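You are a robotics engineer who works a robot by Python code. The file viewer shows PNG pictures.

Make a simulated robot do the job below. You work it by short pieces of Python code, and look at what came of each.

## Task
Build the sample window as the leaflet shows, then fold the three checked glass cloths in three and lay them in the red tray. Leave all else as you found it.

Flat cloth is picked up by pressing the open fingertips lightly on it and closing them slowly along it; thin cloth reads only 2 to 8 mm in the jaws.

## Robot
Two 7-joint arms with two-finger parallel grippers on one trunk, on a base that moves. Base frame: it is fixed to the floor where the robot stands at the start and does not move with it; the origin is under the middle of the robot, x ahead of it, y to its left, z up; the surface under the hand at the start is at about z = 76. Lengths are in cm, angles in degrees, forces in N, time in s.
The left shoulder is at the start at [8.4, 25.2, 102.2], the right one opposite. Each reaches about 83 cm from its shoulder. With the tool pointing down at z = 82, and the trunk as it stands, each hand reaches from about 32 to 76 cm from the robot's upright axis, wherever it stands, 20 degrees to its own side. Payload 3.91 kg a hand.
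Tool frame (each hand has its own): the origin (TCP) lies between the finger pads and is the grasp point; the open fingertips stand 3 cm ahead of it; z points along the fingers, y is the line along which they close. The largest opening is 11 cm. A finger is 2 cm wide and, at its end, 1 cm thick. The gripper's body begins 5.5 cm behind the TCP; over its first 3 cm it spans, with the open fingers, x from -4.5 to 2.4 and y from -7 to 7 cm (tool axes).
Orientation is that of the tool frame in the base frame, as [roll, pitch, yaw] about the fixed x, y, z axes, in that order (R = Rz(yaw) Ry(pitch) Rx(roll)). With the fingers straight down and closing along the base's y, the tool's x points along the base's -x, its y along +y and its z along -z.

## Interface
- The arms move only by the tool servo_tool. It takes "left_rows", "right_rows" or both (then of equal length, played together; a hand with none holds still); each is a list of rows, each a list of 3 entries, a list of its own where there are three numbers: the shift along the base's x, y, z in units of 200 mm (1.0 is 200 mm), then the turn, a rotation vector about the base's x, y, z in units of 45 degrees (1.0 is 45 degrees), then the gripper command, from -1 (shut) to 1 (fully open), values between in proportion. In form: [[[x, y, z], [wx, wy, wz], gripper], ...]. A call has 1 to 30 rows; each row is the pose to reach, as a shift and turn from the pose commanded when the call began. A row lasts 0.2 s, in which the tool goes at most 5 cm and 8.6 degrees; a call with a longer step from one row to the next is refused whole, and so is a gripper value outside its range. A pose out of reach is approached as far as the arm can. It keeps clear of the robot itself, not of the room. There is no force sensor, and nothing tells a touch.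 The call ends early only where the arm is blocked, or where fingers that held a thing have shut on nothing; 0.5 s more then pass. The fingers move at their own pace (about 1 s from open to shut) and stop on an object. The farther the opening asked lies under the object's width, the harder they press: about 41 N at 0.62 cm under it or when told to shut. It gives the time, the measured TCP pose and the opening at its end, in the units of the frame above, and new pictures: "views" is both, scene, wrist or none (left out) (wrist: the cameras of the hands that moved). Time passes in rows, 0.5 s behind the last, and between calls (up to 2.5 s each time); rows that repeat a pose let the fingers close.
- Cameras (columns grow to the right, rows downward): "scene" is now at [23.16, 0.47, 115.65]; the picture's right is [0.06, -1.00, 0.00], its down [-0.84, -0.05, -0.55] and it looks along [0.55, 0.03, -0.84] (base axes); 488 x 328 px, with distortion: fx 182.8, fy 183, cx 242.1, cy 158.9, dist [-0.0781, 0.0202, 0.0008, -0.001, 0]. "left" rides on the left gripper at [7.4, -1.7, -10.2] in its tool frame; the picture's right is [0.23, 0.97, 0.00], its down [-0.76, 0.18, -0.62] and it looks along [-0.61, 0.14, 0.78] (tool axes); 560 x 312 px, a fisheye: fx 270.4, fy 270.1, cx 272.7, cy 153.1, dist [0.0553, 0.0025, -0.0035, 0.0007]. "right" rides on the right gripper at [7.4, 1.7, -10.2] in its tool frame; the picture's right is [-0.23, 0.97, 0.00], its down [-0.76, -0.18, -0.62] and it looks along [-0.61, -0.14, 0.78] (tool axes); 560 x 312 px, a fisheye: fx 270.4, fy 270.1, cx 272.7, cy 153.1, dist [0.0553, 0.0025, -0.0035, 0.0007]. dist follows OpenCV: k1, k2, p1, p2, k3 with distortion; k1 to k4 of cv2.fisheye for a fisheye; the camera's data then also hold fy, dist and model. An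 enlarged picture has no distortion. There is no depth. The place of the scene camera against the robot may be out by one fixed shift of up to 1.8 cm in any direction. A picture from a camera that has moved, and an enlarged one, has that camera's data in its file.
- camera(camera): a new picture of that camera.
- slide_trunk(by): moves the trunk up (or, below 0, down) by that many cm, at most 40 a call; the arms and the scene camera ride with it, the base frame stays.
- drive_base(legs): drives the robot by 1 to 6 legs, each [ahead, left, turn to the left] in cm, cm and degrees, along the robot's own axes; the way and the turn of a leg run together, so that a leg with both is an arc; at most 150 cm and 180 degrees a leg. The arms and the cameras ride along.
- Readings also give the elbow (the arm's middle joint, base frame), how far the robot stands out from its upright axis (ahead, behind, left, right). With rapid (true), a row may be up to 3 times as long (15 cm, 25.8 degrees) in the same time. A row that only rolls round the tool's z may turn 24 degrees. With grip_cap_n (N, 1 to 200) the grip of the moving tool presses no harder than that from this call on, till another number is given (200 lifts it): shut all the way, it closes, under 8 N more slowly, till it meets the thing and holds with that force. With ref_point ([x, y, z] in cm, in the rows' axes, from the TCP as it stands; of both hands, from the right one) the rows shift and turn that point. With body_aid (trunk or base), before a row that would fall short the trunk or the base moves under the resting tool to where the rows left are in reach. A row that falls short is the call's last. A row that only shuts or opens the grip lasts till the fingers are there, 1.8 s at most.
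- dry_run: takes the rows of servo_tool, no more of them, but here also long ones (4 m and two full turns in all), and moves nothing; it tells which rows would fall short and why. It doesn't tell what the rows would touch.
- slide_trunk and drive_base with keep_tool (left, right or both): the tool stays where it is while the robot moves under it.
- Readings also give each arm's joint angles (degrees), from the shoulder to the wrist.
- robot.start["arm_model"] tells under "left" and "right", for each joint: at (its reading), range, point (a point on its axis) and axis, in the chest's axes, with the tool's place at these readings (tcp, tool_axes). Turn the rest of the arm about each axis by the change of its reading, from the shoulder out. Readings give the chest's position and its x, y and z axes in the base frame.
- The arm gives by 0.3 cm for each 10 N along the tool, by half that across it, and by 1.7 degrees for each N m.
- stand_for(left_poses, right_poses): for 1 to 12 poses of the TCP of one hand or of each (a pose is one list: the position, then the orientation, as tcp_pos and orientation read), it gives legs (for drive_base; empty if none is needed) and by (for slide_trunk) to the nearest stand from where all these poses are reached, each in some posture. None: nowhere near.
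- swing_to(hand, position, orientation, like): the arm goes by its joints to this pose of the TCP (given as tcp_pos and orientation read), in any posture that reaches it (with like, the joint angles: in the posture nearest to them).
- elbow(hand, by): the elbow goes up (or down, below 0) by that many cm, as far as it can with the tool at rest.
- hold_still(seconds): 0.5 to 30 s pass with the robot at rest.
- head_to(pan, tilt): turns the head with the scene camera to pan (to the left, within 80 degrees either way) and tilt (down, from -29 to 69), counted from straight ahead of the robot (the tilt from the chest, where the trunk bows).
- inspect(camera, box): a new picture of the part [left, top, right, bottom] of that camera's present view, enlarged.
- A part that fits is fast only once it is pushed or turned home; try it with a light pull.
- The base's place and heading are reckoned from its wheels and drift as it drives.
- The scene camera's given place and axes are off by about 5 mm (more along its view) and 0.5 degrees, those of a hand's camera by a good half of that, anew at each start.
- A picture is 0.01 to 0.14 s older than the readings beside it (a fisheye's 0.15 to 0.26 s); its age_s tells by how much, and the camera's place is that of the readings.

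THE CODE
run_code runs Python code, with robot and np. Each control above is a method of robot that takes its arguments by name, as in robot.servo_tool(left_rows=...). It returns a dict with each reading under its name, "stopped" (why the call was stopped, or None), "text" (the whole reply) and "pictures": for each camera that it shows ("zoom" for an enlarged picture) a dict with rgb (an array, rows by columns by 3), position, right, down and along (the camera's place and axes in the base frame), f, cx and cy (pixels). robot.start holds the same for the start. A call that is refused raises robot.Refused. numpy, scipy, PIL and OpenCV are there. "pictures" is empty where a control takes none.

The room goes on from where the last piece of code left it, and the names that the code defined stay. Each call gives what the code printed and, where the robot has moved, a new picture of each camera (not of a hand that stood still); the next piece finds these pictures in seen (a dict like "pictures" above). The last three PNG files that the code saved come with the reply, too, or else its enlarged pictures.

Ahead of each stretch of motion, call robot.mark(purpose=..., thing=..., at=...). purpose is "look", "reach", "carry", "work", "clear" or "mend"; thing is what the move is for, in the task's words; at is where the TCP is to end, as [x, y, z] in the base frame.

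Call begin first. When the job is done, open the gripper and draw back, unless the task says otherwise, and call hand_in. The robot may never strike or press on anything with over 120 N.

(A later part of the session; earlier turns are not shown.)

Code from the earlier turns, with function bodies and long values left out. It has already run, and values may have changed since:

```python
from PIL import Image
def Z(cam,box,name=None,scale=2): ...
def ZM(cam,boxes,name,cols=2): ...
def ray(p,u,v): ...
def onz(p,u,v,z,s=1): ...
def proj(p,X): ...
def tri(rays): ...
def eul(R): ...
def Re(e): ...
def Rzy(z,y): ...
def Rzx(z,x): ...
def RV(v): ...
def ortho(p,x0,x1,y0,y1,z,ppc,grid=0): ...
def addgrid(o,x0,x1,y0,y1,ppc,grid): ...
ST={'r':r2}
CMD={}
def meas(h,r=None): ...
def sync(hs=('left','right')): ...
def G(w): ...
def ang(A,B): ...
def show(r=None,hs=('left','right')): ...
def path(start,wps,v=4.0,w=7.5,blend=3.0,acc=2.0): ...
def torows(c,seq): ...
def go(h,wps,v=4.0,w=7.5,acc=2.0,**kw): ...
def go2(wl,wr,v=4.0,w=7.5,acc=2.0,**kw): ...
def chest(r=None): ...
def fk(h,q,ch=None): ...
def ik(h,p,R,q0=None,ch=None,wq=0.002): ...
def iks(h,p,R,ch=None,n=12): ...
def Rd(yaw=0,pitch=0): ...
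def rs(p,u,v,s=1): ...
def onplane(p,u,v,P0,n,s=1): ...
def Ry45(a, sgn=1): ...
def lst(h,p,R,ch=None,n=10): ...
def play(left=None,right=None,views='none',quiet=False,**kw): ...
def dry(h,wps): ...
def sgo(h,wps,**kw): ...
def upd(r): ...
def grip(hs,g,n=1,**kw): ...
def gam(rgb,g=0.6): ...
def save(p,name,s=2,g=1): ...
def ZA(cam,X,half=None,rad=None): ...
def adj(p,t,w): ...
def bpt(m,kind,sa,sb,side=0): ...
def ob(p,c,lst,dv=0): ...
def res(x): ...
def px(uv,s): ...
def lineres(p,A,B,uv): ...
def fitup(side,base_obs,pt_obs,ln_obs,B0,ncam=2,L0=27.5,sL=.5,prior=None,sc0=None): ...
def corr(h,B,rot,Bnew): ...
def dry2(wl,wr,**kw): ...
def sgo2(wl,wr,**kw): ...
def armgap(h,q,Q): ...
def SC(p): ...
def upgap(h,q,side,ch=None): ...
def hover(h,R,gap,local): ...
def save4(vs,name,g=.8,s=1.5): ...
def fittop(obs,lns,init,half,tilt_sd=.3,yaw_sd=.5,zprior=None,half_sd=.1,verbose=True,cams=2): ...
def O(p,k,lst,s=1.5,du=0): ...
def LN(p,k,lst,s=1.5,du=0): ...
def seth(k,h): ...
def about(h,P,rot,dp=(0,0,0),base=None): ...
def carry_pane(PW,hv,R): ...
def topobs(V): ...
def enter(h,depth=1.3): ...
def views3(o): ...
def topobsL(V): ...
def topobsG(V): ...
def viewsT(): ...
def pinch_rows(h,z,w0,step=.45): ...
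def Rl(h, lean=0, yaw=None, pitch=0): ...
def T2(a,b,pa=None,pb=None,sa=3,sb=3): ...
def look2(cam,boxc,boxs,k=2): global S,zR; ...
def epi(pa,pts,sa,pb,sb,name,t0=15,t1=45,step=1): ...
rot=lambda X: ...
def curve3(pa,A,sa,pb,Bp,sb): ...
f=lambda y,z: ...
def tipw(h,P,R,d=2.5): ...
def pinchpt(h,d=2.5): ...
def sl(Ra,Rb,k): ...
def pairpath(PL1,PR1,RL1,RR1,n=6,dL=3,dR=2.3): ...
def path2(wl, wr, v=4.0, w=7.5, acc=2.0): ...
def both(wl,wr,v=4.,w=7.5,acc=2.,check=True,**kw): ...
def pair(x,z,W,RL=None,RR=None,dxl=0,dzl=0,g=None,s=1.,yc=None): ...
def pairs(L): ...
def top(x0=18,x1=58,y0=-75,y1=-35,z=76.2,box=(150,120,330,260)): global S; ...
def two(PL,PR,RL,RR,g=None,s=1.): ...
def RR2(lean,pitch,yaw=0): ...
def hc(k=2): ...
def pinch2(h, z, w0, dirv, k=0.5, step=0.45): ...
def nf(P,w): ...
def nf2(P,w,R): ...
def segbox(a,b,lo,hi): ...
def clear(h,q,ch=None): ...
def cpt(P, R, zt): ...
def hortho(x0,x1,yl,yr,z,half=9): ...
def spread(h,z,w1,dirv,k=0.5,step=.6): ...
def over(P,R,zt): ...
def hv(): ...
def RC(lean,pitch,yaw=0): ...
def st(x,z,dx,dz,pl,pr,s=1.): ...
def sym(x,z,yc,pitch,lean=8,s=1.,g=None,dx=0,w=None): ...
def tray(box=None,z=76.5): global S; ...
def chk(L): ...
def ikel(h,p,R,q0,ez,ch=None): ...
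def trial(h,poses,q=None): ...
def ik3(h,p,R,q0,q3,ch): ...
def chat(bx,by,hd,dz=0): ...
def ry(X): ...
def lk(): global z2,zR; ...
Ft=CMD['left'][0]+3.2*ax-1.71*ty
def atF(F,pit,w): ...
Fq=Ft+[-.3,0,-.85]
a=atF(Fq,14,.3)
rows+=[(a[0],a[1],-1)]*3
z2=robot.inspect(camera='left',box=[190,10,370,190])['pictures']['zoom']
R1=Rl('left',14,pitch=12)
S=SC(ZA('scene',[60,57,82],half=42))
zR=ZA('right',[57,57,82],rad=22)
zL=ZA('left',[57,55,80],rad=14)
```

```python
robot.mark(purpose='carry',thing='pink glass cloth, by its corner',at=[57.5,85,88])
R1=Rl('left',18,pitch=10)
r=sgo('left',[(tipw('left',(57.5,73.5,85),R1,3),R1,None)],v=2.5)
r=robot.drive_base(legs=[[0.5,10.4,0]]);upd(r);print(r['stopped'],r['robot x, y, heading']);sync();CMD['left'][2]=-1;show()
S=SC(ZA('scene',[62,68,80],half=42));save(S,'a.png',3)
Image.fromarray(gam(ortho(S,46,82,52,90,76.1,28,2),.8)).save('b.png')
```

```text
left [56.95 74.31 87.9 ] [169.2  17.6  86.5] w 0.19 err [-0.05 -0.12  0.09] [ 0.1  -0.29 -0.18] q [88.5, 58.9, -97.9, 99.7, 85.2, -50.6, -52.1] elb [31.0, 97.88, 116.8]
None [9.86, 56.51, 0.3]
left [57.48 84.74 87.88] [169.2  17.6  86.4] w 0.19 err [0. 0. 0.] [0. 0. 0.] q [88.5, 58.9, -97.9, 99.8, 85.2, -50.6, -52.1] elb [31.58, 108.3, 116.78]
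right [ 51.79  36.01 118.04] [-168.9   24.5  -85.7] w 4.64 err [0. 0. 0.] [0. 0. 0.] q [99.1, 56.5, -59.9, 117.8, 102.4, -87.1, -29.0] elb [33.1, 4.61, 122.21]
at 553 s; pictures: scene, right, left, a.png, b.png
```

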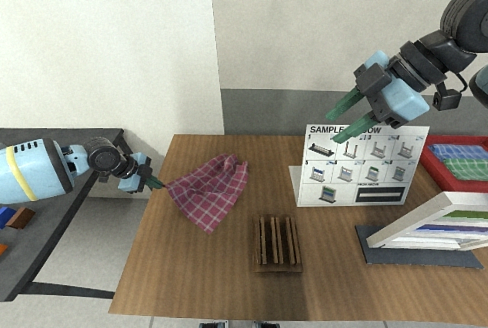

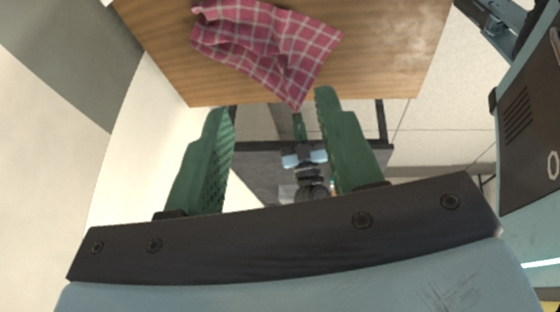

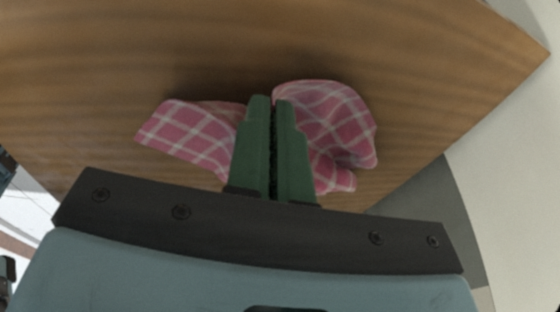

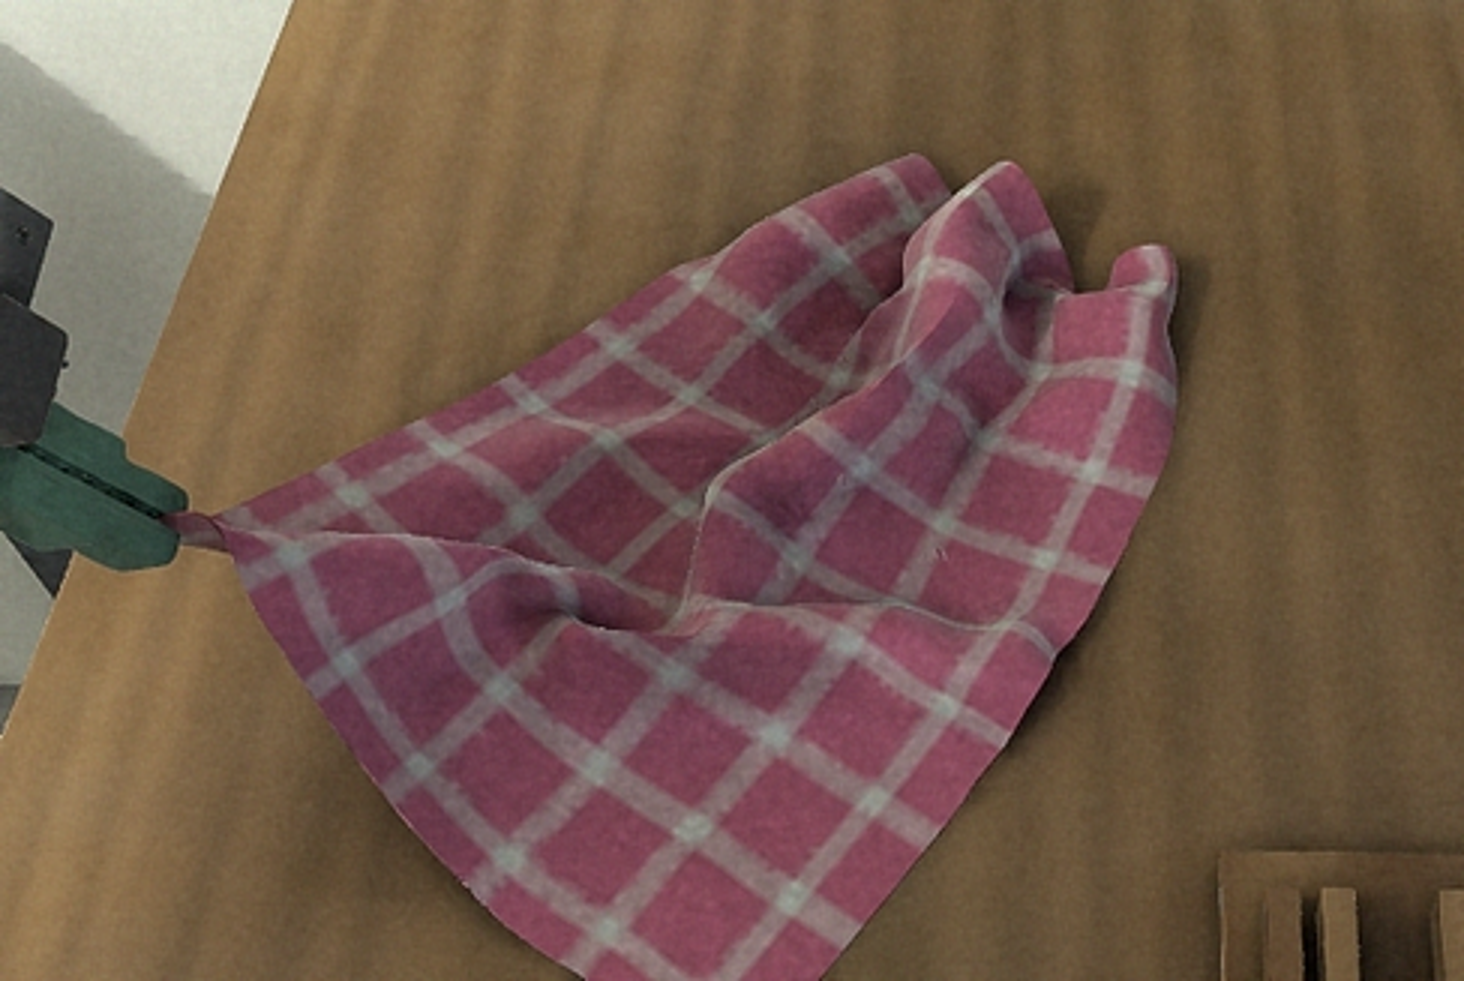

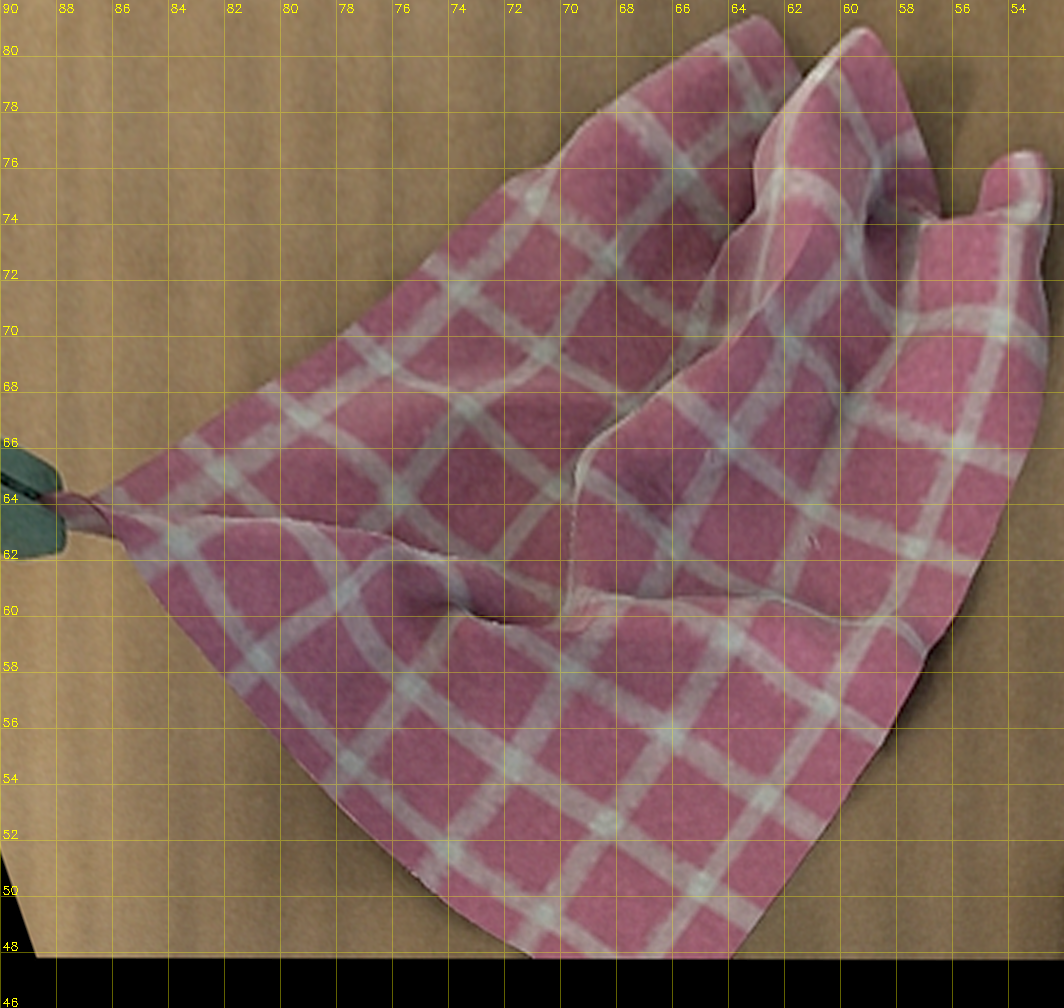

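```python
S=SC(ZA('scene',[48,66,76],half=25));Image.fromarray(gam(ortho(S,41,55,59,73,76.0,60,1),.8)).save('a.png')
RB=RV([0,0,-33])@Rl('right',6)
W1=[((49,58,104),sl(CMD['right'][1],RB,.7),G(4.5)),(over([47.7,65.5],RB,90),RB,None),(over([47.7,65.5],RB,84.5),RB,None,.6)]
trial('right',[(w[0],w[1]) for w in W1]+[(over([47.7,65.5],RB,78.9),RB)])
robot.mark(purpose='reach',thing='pink glass cloth, second corner',at=[47.5,65.2,84.5])
r=sgo('right',W1,v=4)
print(clear('right',ST['r']['right_joint angles']))
pz=robot.inspect(camera='right',box=[150,0,420,200])['pictures']['zoom'];save(pz,'c.png',1.6)
Image.fromarray(ortho(pz,41,55,59,73,76.0,60,1)).save('b.png')
```

```text
0.0 [ 96.  17. -81. 110.  77. -89.  24.] [ 45.  24. 118.] [13.6, 17.6]
   0.0 [ 84.   2. -92.  92.  66. -83.  33.] [ 44.  33. 111.] [17.7, 12.9]
   0.0 [ 80.   1. -95.  86.  62. -78.  31.] [ 43.  33. 108.] [17.7, 12.4]
   0.0 [ 75.  -1. -99.  79.  59. -72.  29.] [ 41.  34. 106.] [18.2, 13.1]
right [47.44 65.21 84.51] [ 179.9    5.9 -122.9] w 4.64 err [-0.08 -0.01  0.01] [-0.03  0.14  0.11] q [79.2, 1.0, -94.9, 86.2, 61.6, -78.4, 31.1] elb [42.48, 33.3, 108.2]
[np.float64(17.7), np.float64(12.5)]
at 556 s; pictures: scene, right, a.png, c.png, b.png
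```

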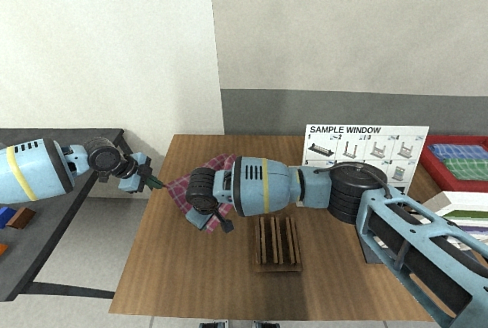

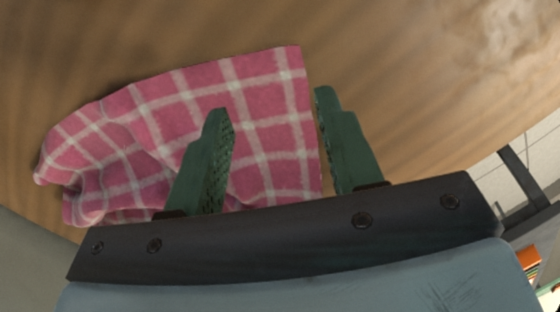

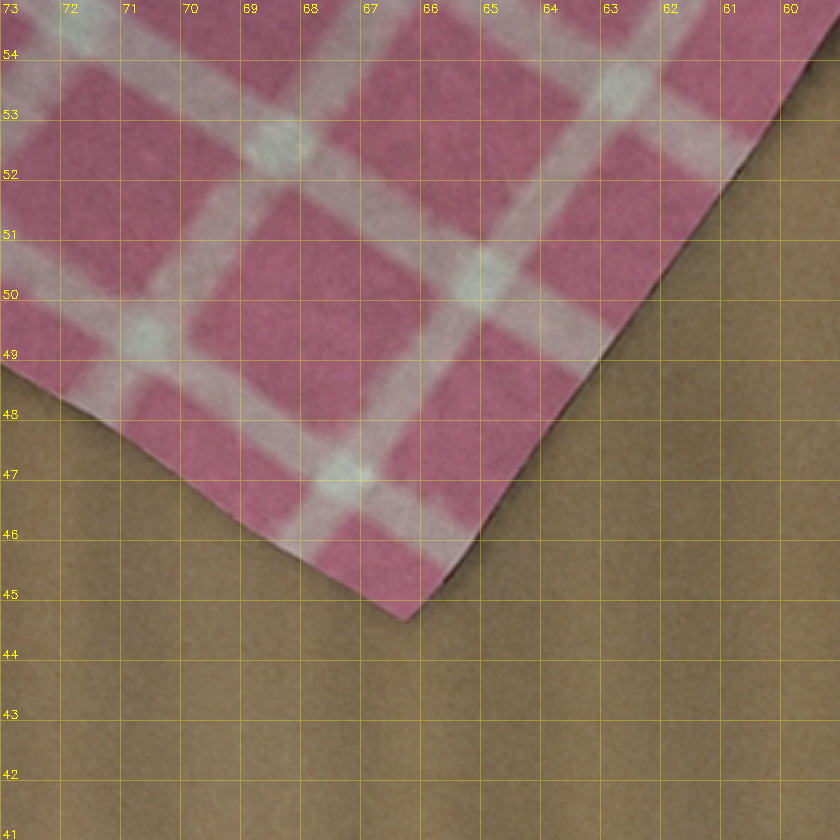

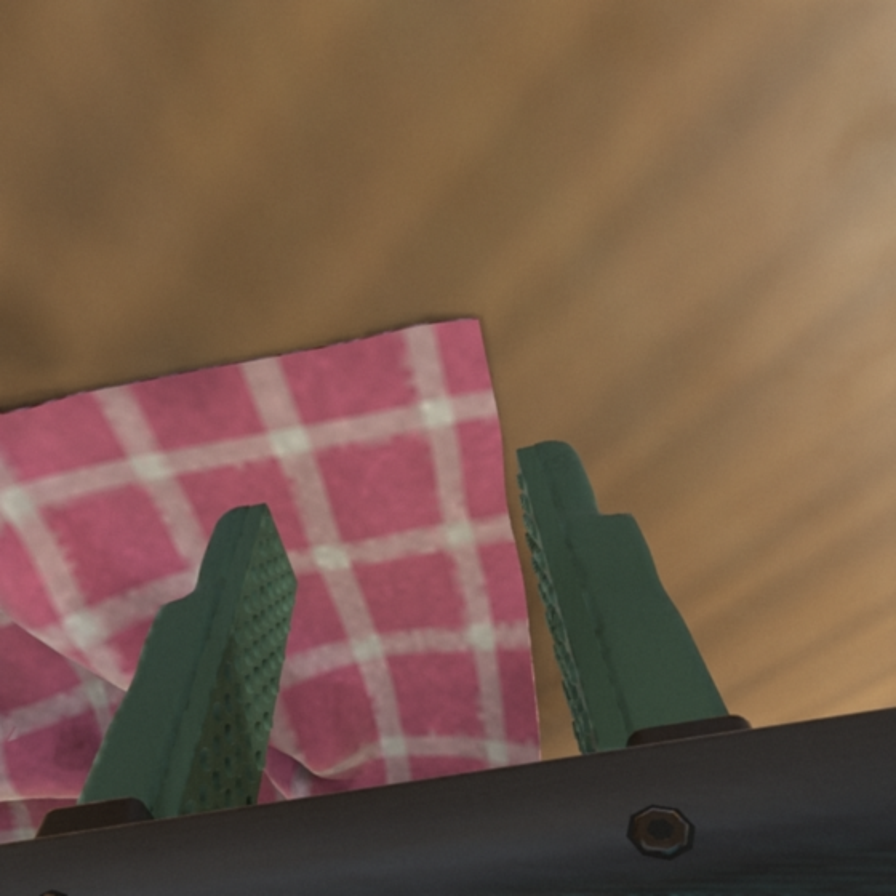

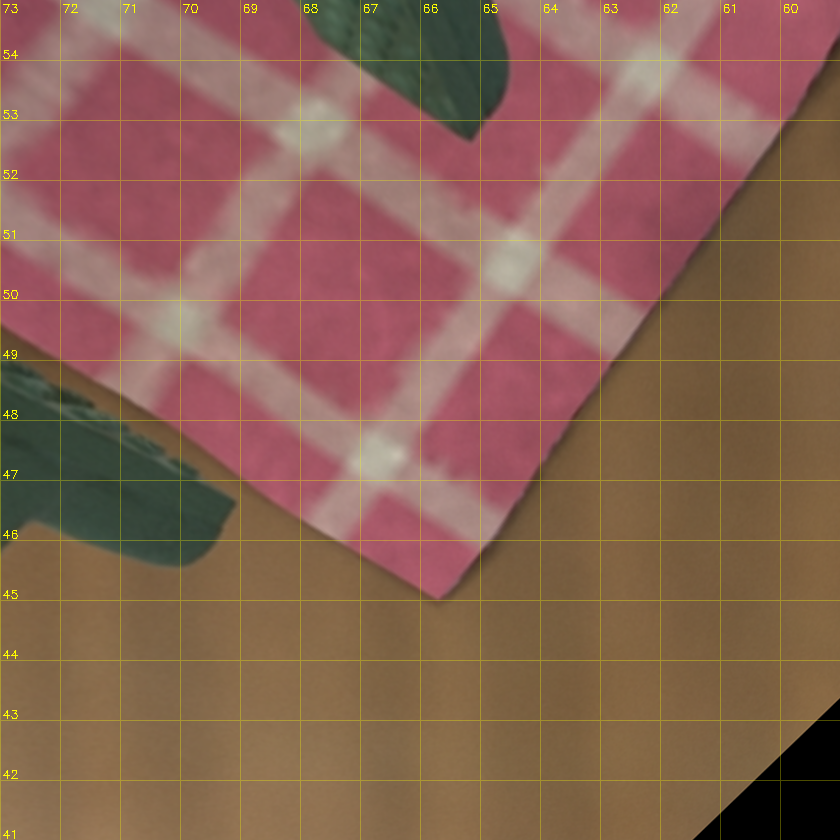

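```python
P=np.array([45.0,65.7])+2.7*np.array([.82,-.57])+1.45*np.array([.54,.84])
r=sgo('right',[(over(P,RB,80.2),RB,G(4.5)),(over(P,RB,78.8),RB,None,.3)],v=3)
ez=ST['r']['right_tcp_pos'][2]-78.8
z=78.8 if ez>.18 else 78.55
r=play(right=pinch2('right',z,4.5,[0,0,0],step=.42))
Z('right',[180,10,360,190],'c.png',1.4);
```

```text
right [47.75 65.13 79.07] [-179.8    5.9 -122.7] w 4.52 err [-0.06  0.03  0.27] [-0.19 -0.11  0.28] q [75.2, -0.6, -98.3, 78.7, 58.8, -72.4, 28.0] elb [41.2, 34.21, 106.02]
right [47.75 65.09 79.08] [-179.8    6.3 -122.7] w 0.27 err [-0.06 -0.01  0.28] [ 0.14 -0.33  0.28] q [75.1, -0.3, -98.3, 79.2, 58.3, -72.2, 28.3] elb [41.21, 34.1, 105.9]
at 561 s; pictures: scene, right, c.png
```

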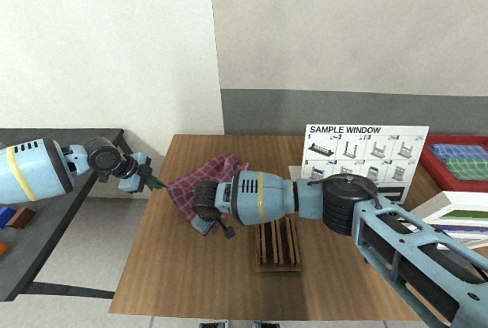

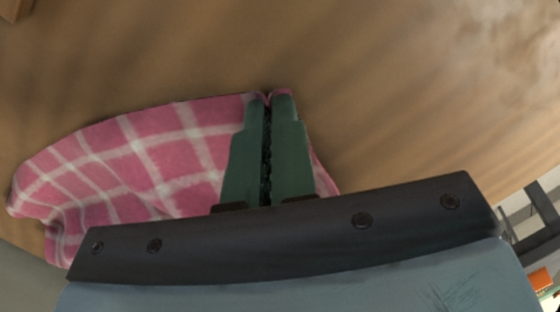

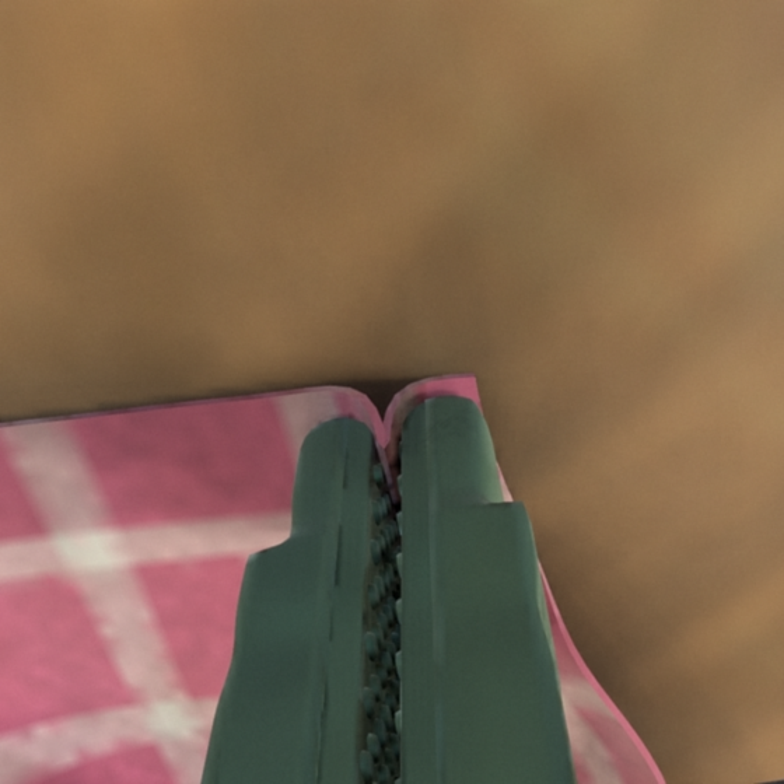

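```python
robot.mark(purpose='work',thing='pink glass cloth: lift and spread it',at=[72,74,116])
RL_,RR_=RR2(12,38)
wl,wr=pairpath((73,86.0,114),(73,62.4,114),RL_,RR_,n=6,dL=3,dR=3)
for w,h in ((wl,'left'),(wr,'right')):
    for i,dz in enumerate((2.5,3,2,1,0,0)): w[i]=(w[i][0]+[0,0,dz],w[i][1],None)
trial('right',[(w[0],w[1]) for w in wr])
r=both(wl,wr,v=3.2)
print(clear('right',ST['r']['right_joint angles']))
S=SC(ZA('scene',[73,74,96],half=62));save(S,'a.png',3);hc()
```

```text
0.0 [ 84.   2. -95.  86.  61. -78.  25.] [ 44.  33. 111.] [17.5, 12.3]
   0.0 [ 92.   4. -92.  89.  62. -80.  18.] [ 45.  32. 115.] [18.0, 14.1]
   0.0 [ 97.   5. -91.  88.  62. -80.  10.] [ 46.  31. 118.] [19.1, 16.5]
   0.0 [103.   6. -89.  85.  63. -78.   0.] [ 46.  30. 121.] [20.5, 19.3]
   0.0 [107.   6. -87.  81.  63. -75. -10.] [ 46.  30. 124.] [22.0, 22.0]
   0.0 [111.   6. -85.  73.  64. -72. -23.] [ 46.  31. 127.] [23.7, 25.0]
left [ 71.19  86.62 116.38] [141.3   9.5  82.3] w 0.19 err [-0.   -0.    0.07] [-0.08 -0.07 -0.23] q [110.8, 55.1, -84.3, 92.5, 80.5, -62.8, -54.1] elb [34.11, 106.9, 125.29]
right [ 71.17  61.78 116.37] [-141.2    9.3  -82.5] w 0.23 err [-0.02  0.    0.06] [-0.1  -0.2   0.01] q [111.6, 5.6, -85.1, 73.7, 63.9, -71.6, -22.4] elb [45.69, 30.59, 126.9]
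[np.float64(23.7), np.float64(25.1)]
at 567 s; pictures: scene, right, left, a.png, c.png
```

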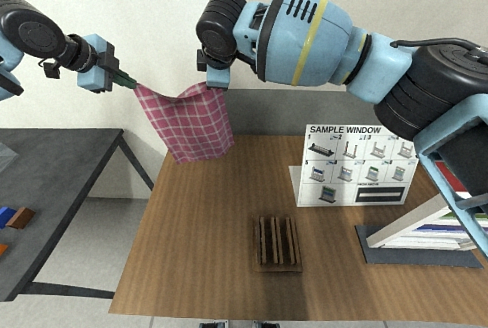

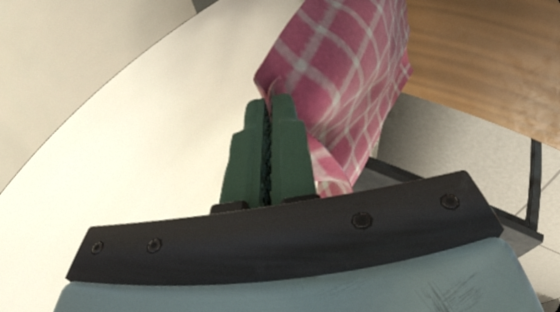

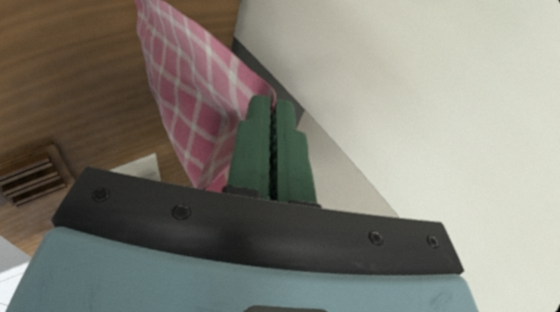

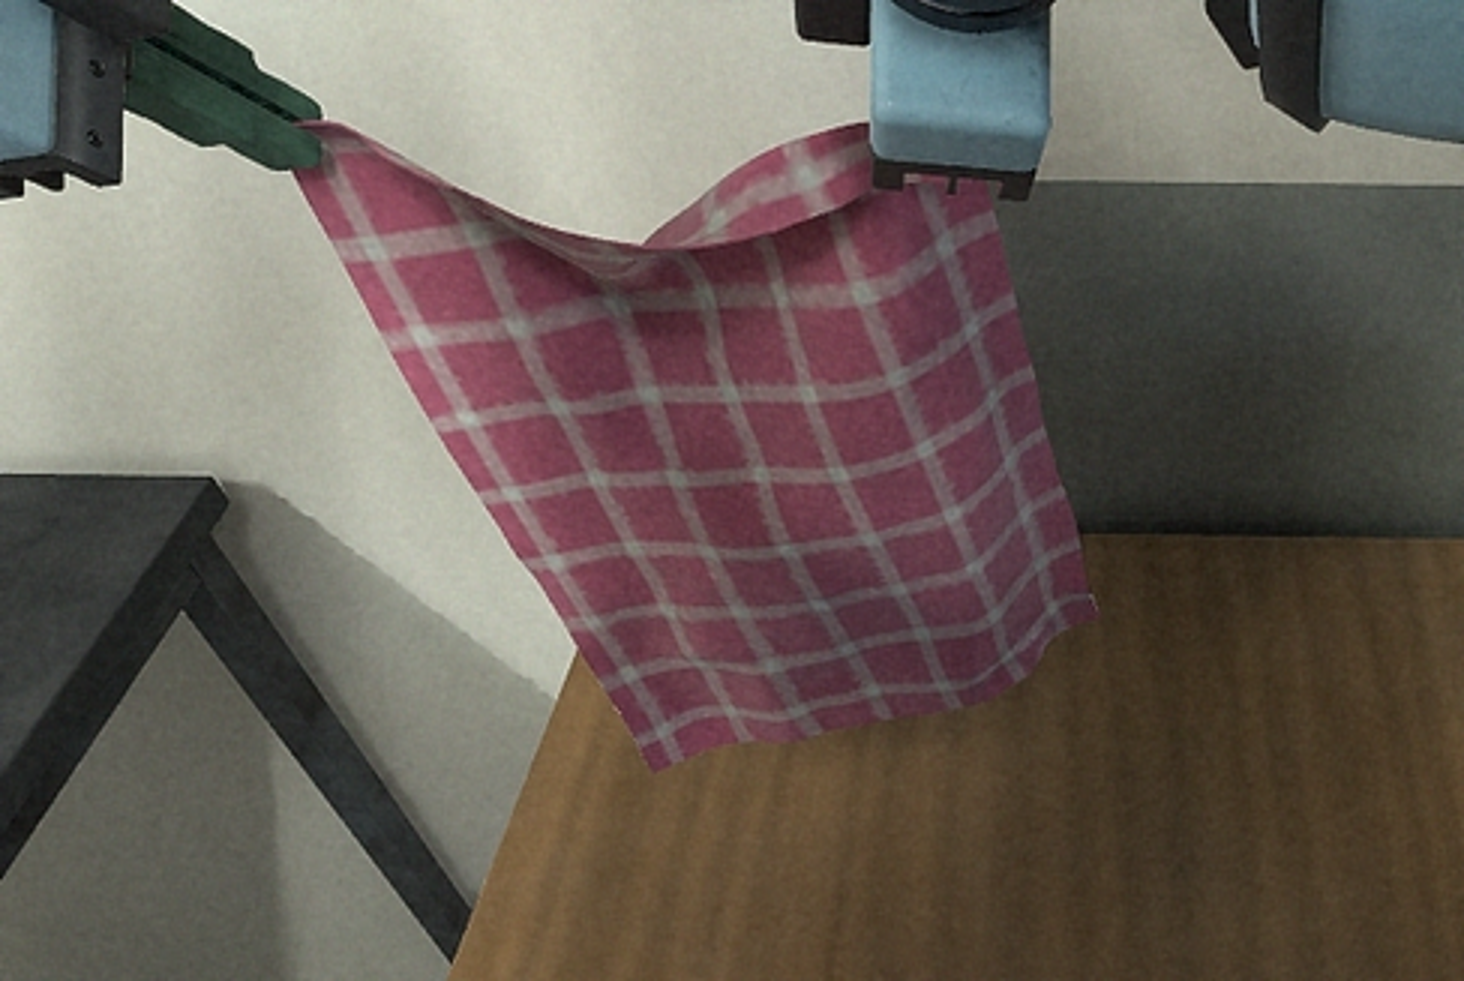

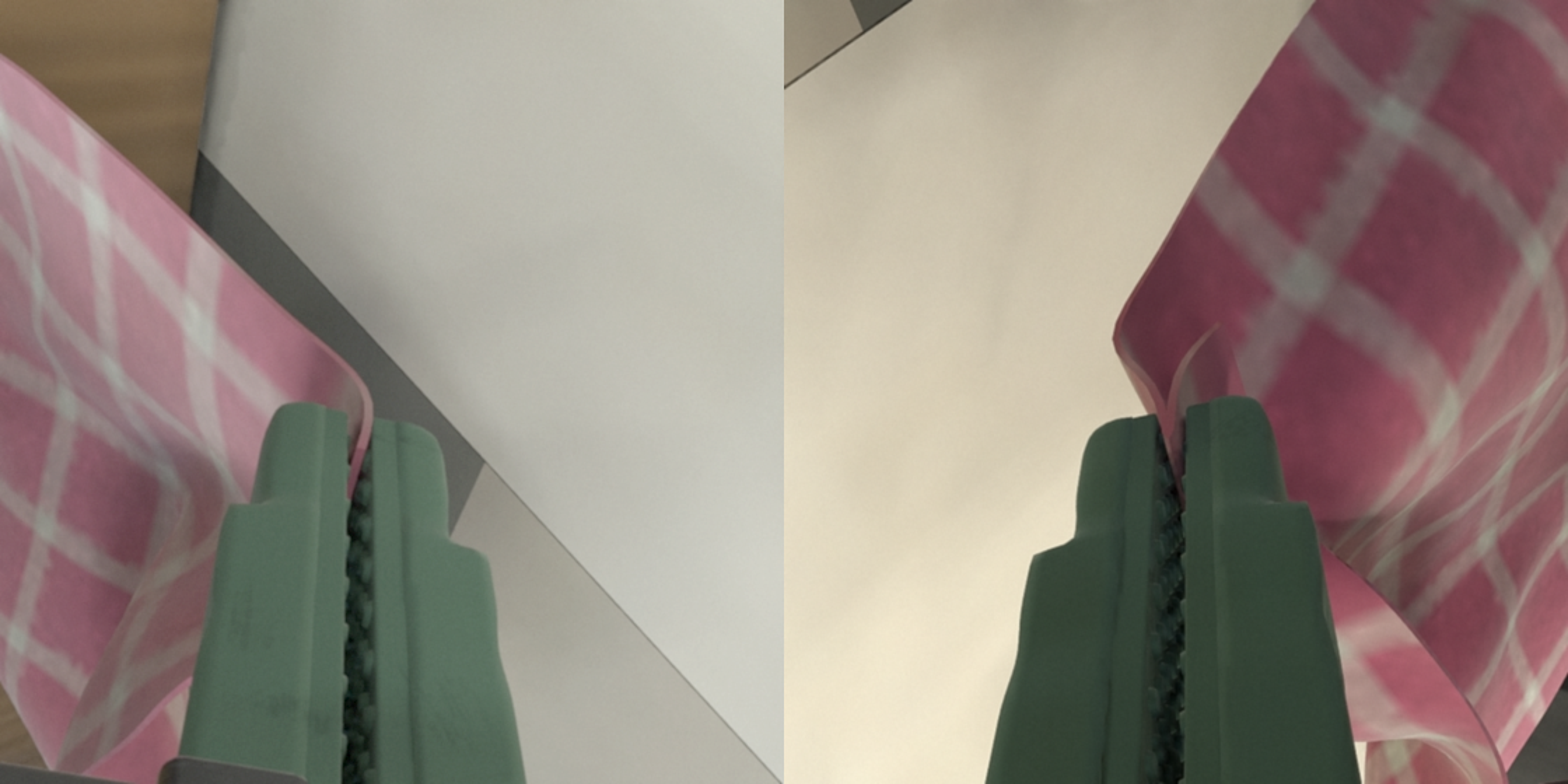

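```python
def sk(x,z,yc,pitch,lean,dx,dz,w=24.1,s=1.,g=None):
    return two((x+dx/2,yc+w/2,z+dz/2),(x-dx/2,yc-w/2,z-dz/2),*RR2(lean,pitch),g=g,s=s)
yc=74.2
L=[sk(76,112.8,yc,42,12,0,3.4,s=.7),sk(73.5,108.5,yc,42,12,-.5,3.0),sk(64,99.5,yc,36,12,-1.2,2.3),sk(56,92,yc,30,12,-1.7,1.8)]
trial('right',[(b[0],b[1]) for a,b in L])
robot.mark(purpose='work',thing='pink glass cloth: lay it out flat',at=[44.5,74.2,94.5])
r=both(*pairs(L),v=3.6)
print(clear('right',ST['r']['right_joint angles']))
r=robot.drive_base(legs=[[-10,0,0]]);upd(r);print(r['stopped'],r['robot x, y, heading']);sync();CMD['left'][2]=CMD['right'][2]=-1;show()
S=SC(ZA('scene',[50,74,80],half=62));save(S,'a.png',3)
Image.fromarray(gam(ortho(S,35,80,52,94,76.1,22,5),.8)).save('b.png');hv()
```

```text
0.0 [108.   5. -88.  70.  59. -65. -23.] [ 46.  31. 125.] [22.9, 22.6]
   0.0 [105.   7. -90.  77.  54. -65. -16.] [ 46.  30. 123.] [21.1, 20.1]
   0.0 [ 98.  11. -94.  94.  48. -70.  -2.] [ 46.  28. 119.] [16.7, 15.9]
   0.0 [ 92.  12. -98. 103.  43. -73.   7.] [ 45.  27. 115.] [13.8, 13.6]
left [53.69 86.86 95.49] [149.6  10.3  84. ] w 0.19 err [ 0.01 -0.01  0.05] [0.09 0.14 0.04] q [90.9, 74.4, -96.3, 125.0, 55.1, -49.5, -31.0] elb [24.12, 112.6, 119.71]
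right [55.34 61.47 93.68] [-149.5   10.5  -83.8] w 0.23 err [-0.04 -0.06  0.04] [0.12 0.06 0.14] q [91.4, 11.7, -98.4, 102.7, 43.2, -72.6, 6.5] elb [44.69, 27.01, 114.71]
[np.float64(13.7), np.float64(13.6)]
None [-0.56, 56.2, 0.1]
left [43.56 86.84 95.54] [149.5  10.3  83.9] w 0.19 err [0. 0. 0.] [0. 0. 0.] q [90.9, 74.4, -96.3, 125.0, 55.1, -49.5, -31.0] elb [14.12, 112.6, 119.69]
right [45.22 61.49 93.71] [-149.5   10.5  -83.8] w 0.23 err [0. 0. 0.] [0. 0. 0.] q [91.4, 11.7, -98.4, 102.7, 43.2, -72.6, 6.6] elb [34.61, 26.98, 114.71]
at 572 s; pictures: scene, right, left, a.png, b.png, c.png
```

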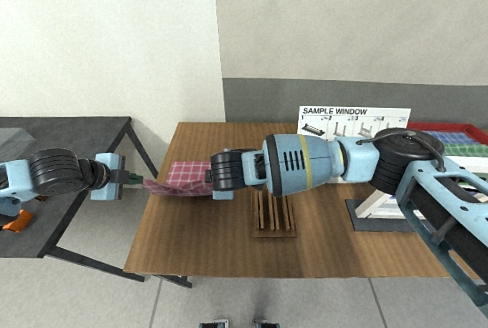

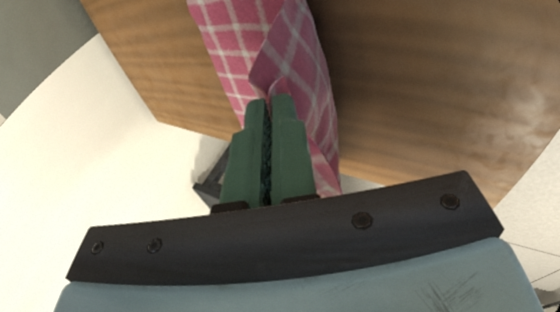

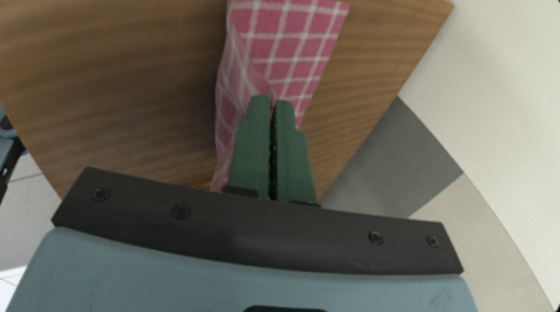

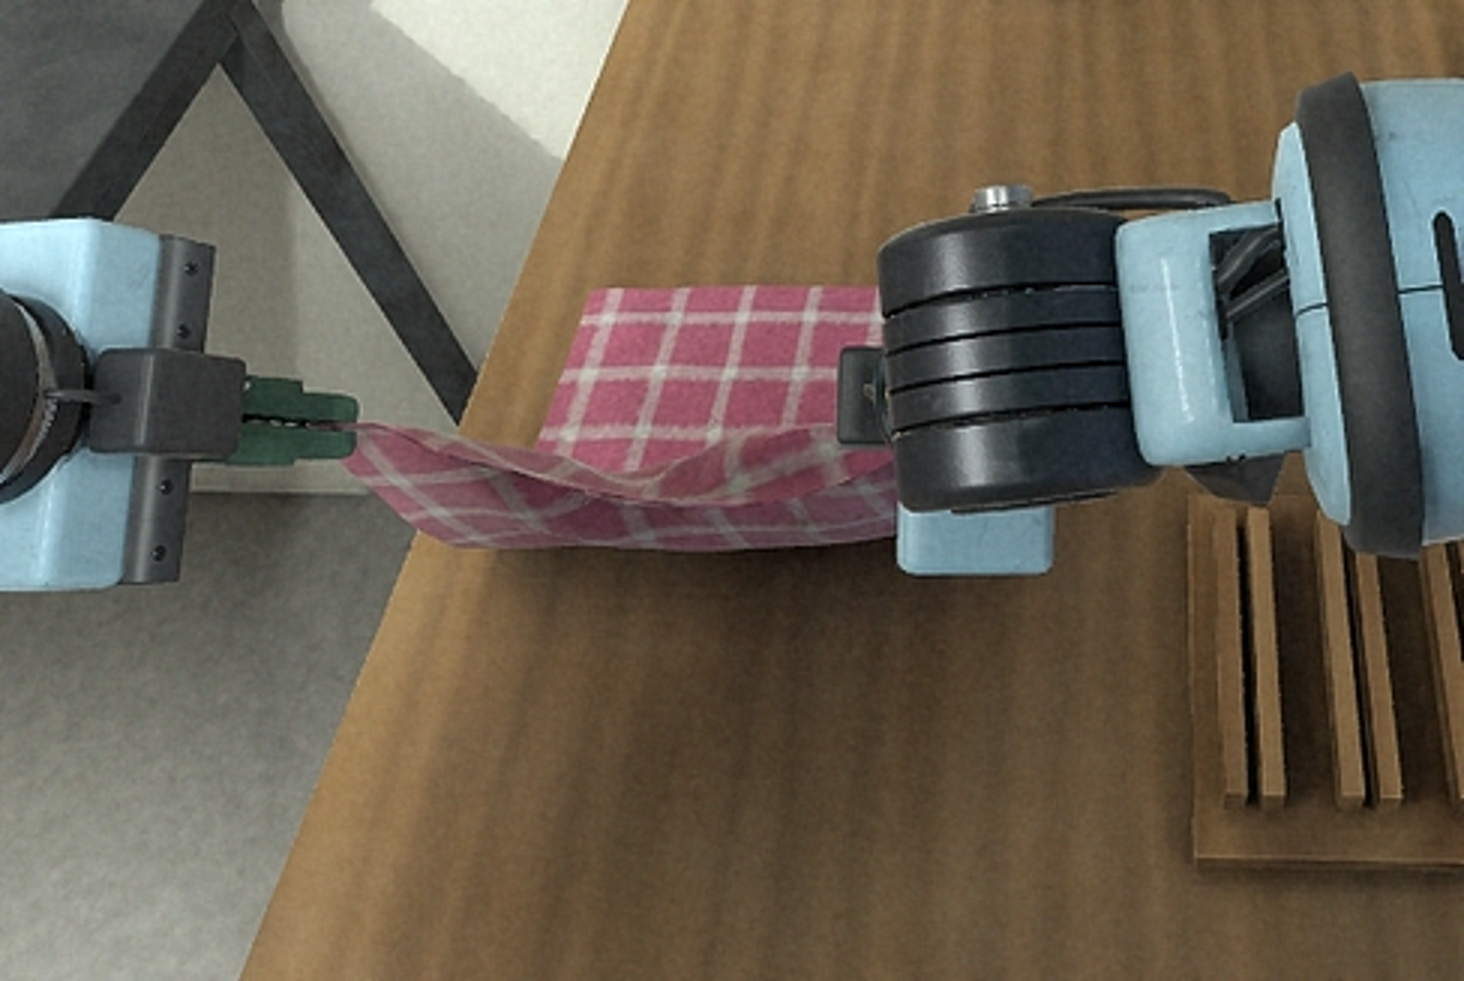

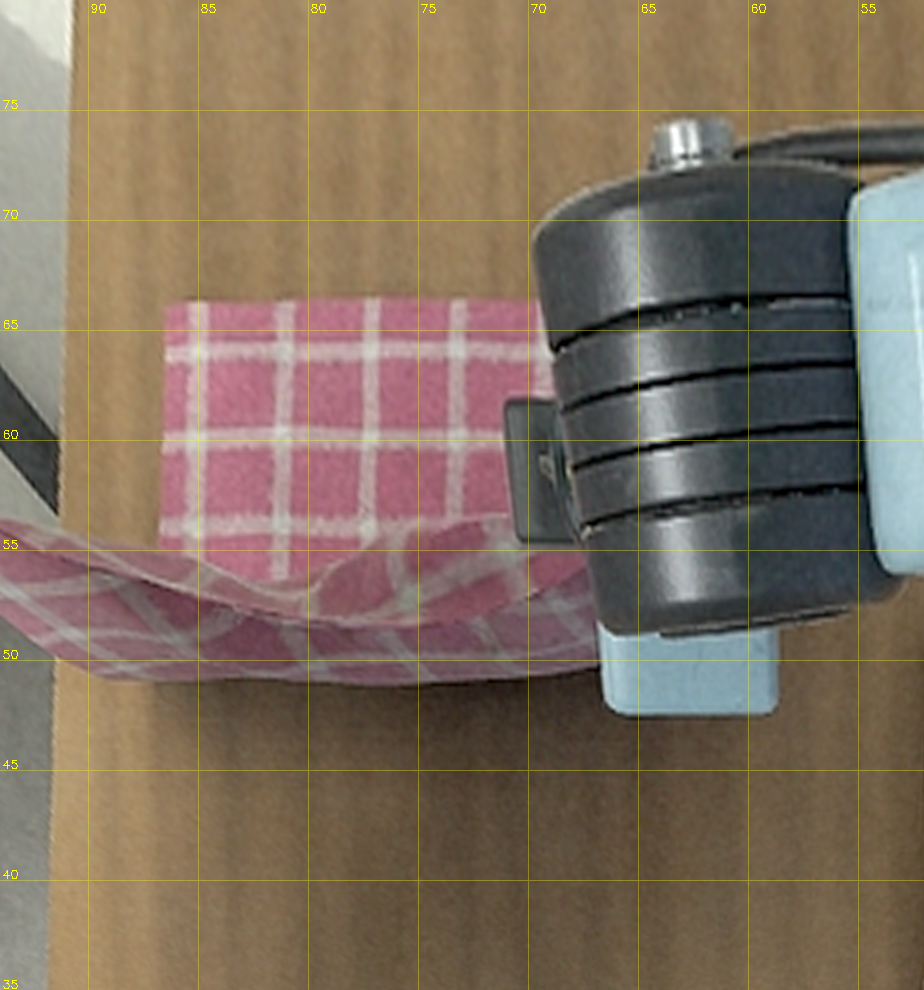

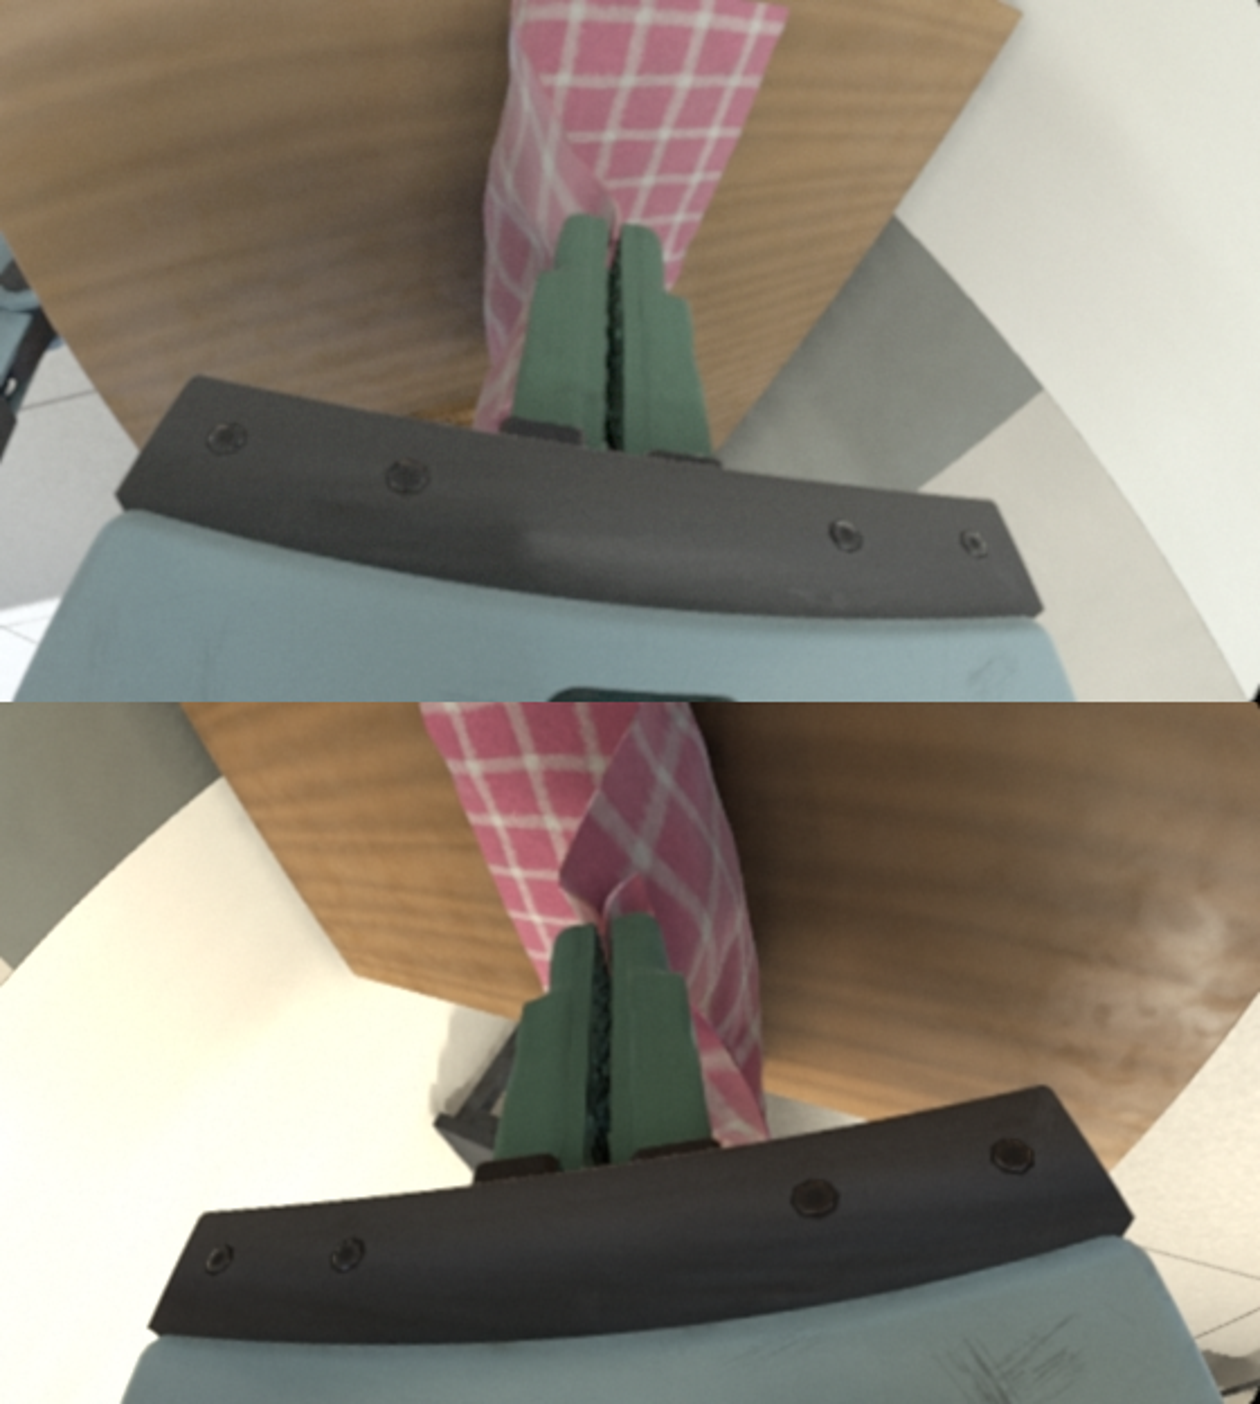

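```python
yc=73.5
L=[sk(40.5,86.3,yc+.3,24,10,-2.4,1.0),sk(34.2,81.2,yc,18,8,-3.2,.3,w=24.3),sk(32.8,80,yc,17,8,-3.4,0,w=24.4,s=.7),sk(32.5,77.5,yc,15,8,-3.4,0,w=24.5,s=.5)]
trial('right',[(b[0],b[1]) for a,b in L])
robot.mark(purpose='work',thing='pink glass cloth: lay it out flat',at=[31.7,73.5,80.4])
r=both(*pairs(L),v=3)
robot.mark(purpose='reach',thing='pink glass cloth, side edges at one third',at=[41,73.2,85])
L=[sk(32.3,77.6,yc,15,8,-3.4,0,w=24.5,g=G(2.4),s=.03),sk(30.2,78.6,yc,15,8,-3.4,0,w=24.5,s=.5),sk(31,82,yc,10,8,-2,0,w=24.4,g=G(3.5)),sym(41,82,73.3,0,8,w=24.2,g=G(4.6))]
r=both(*pairs(L),v=2.7)
print(clear('right',ST['r']['right_joint angles']))
S=SC(ZA('scene',[46,74,78],half=70));save(S,'a.png',3)
hortho(27,51,85,62,76.1,7);hv()
```

```text
0.0 [  86.   11. -102.  104.   43.  -74.   10.] [ 34.  28. 112.] [13.4, 22.4]
   0.0 [  81.    9. -105.  105.   42.  -76.   15.] [ 33.  28. 109.] [13.9, 23.1]
   0.0 [  80.    9. -106.  106.   41.  -76.   15.] [ 32.  28. 108.] [14.0, 23.3]
   0.0 [  77.    9. -107.  102.   41.  -73.   14.] [ 32.  29. 107.] [14.4, 23.7]
left [30.12 86.11 80.37] [164.9   7.7  88.1] w 0.19 err [ 0.09 -0.06  0.  ] [0.03 0.04 0.18] q [72.8, 71.5, -107.1, 126.9, 35.0, -48.9, -14.5] elb [13.5, 112.01, 115.1]
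right [33.47 60.89 80.38] [-164.8    7.7  -87.7] w 0.23 err [0.04 0.06 0.01] [-0.02 -0.06  0.21] q [77.0, 8.9, -106.2, 102.2, 41.2, -73.1, 13.6] elb [31.49, 28.6, 106.61]
left [41.08 85.83 84.95] [-180.     7.9   90. ] w 4.56 err [ 0.08  0.01 -0.02] [ 0.1  0.  -0. ] q [86.9, 59.1, -100.9, 105.6, 78.7, -61.5, -41.5] elb [21.12, 108.4, 116.31]
right [41.02 60.83 84.92] [179.8   7.9 -90.1] w 4.56 err [ 0.02  0.05 -0.05] [-0.1   0.2  -0.07] q [82.3, 8.3, -95.0, 85.8, 69.7, -73.0, -10.2] elb [33.2, 29.0, 109.8]
[np.float64(14.4), np.float64(19.4)]
at 578 s; pictures: scene, right, left, a.png, b.png, c.png
```

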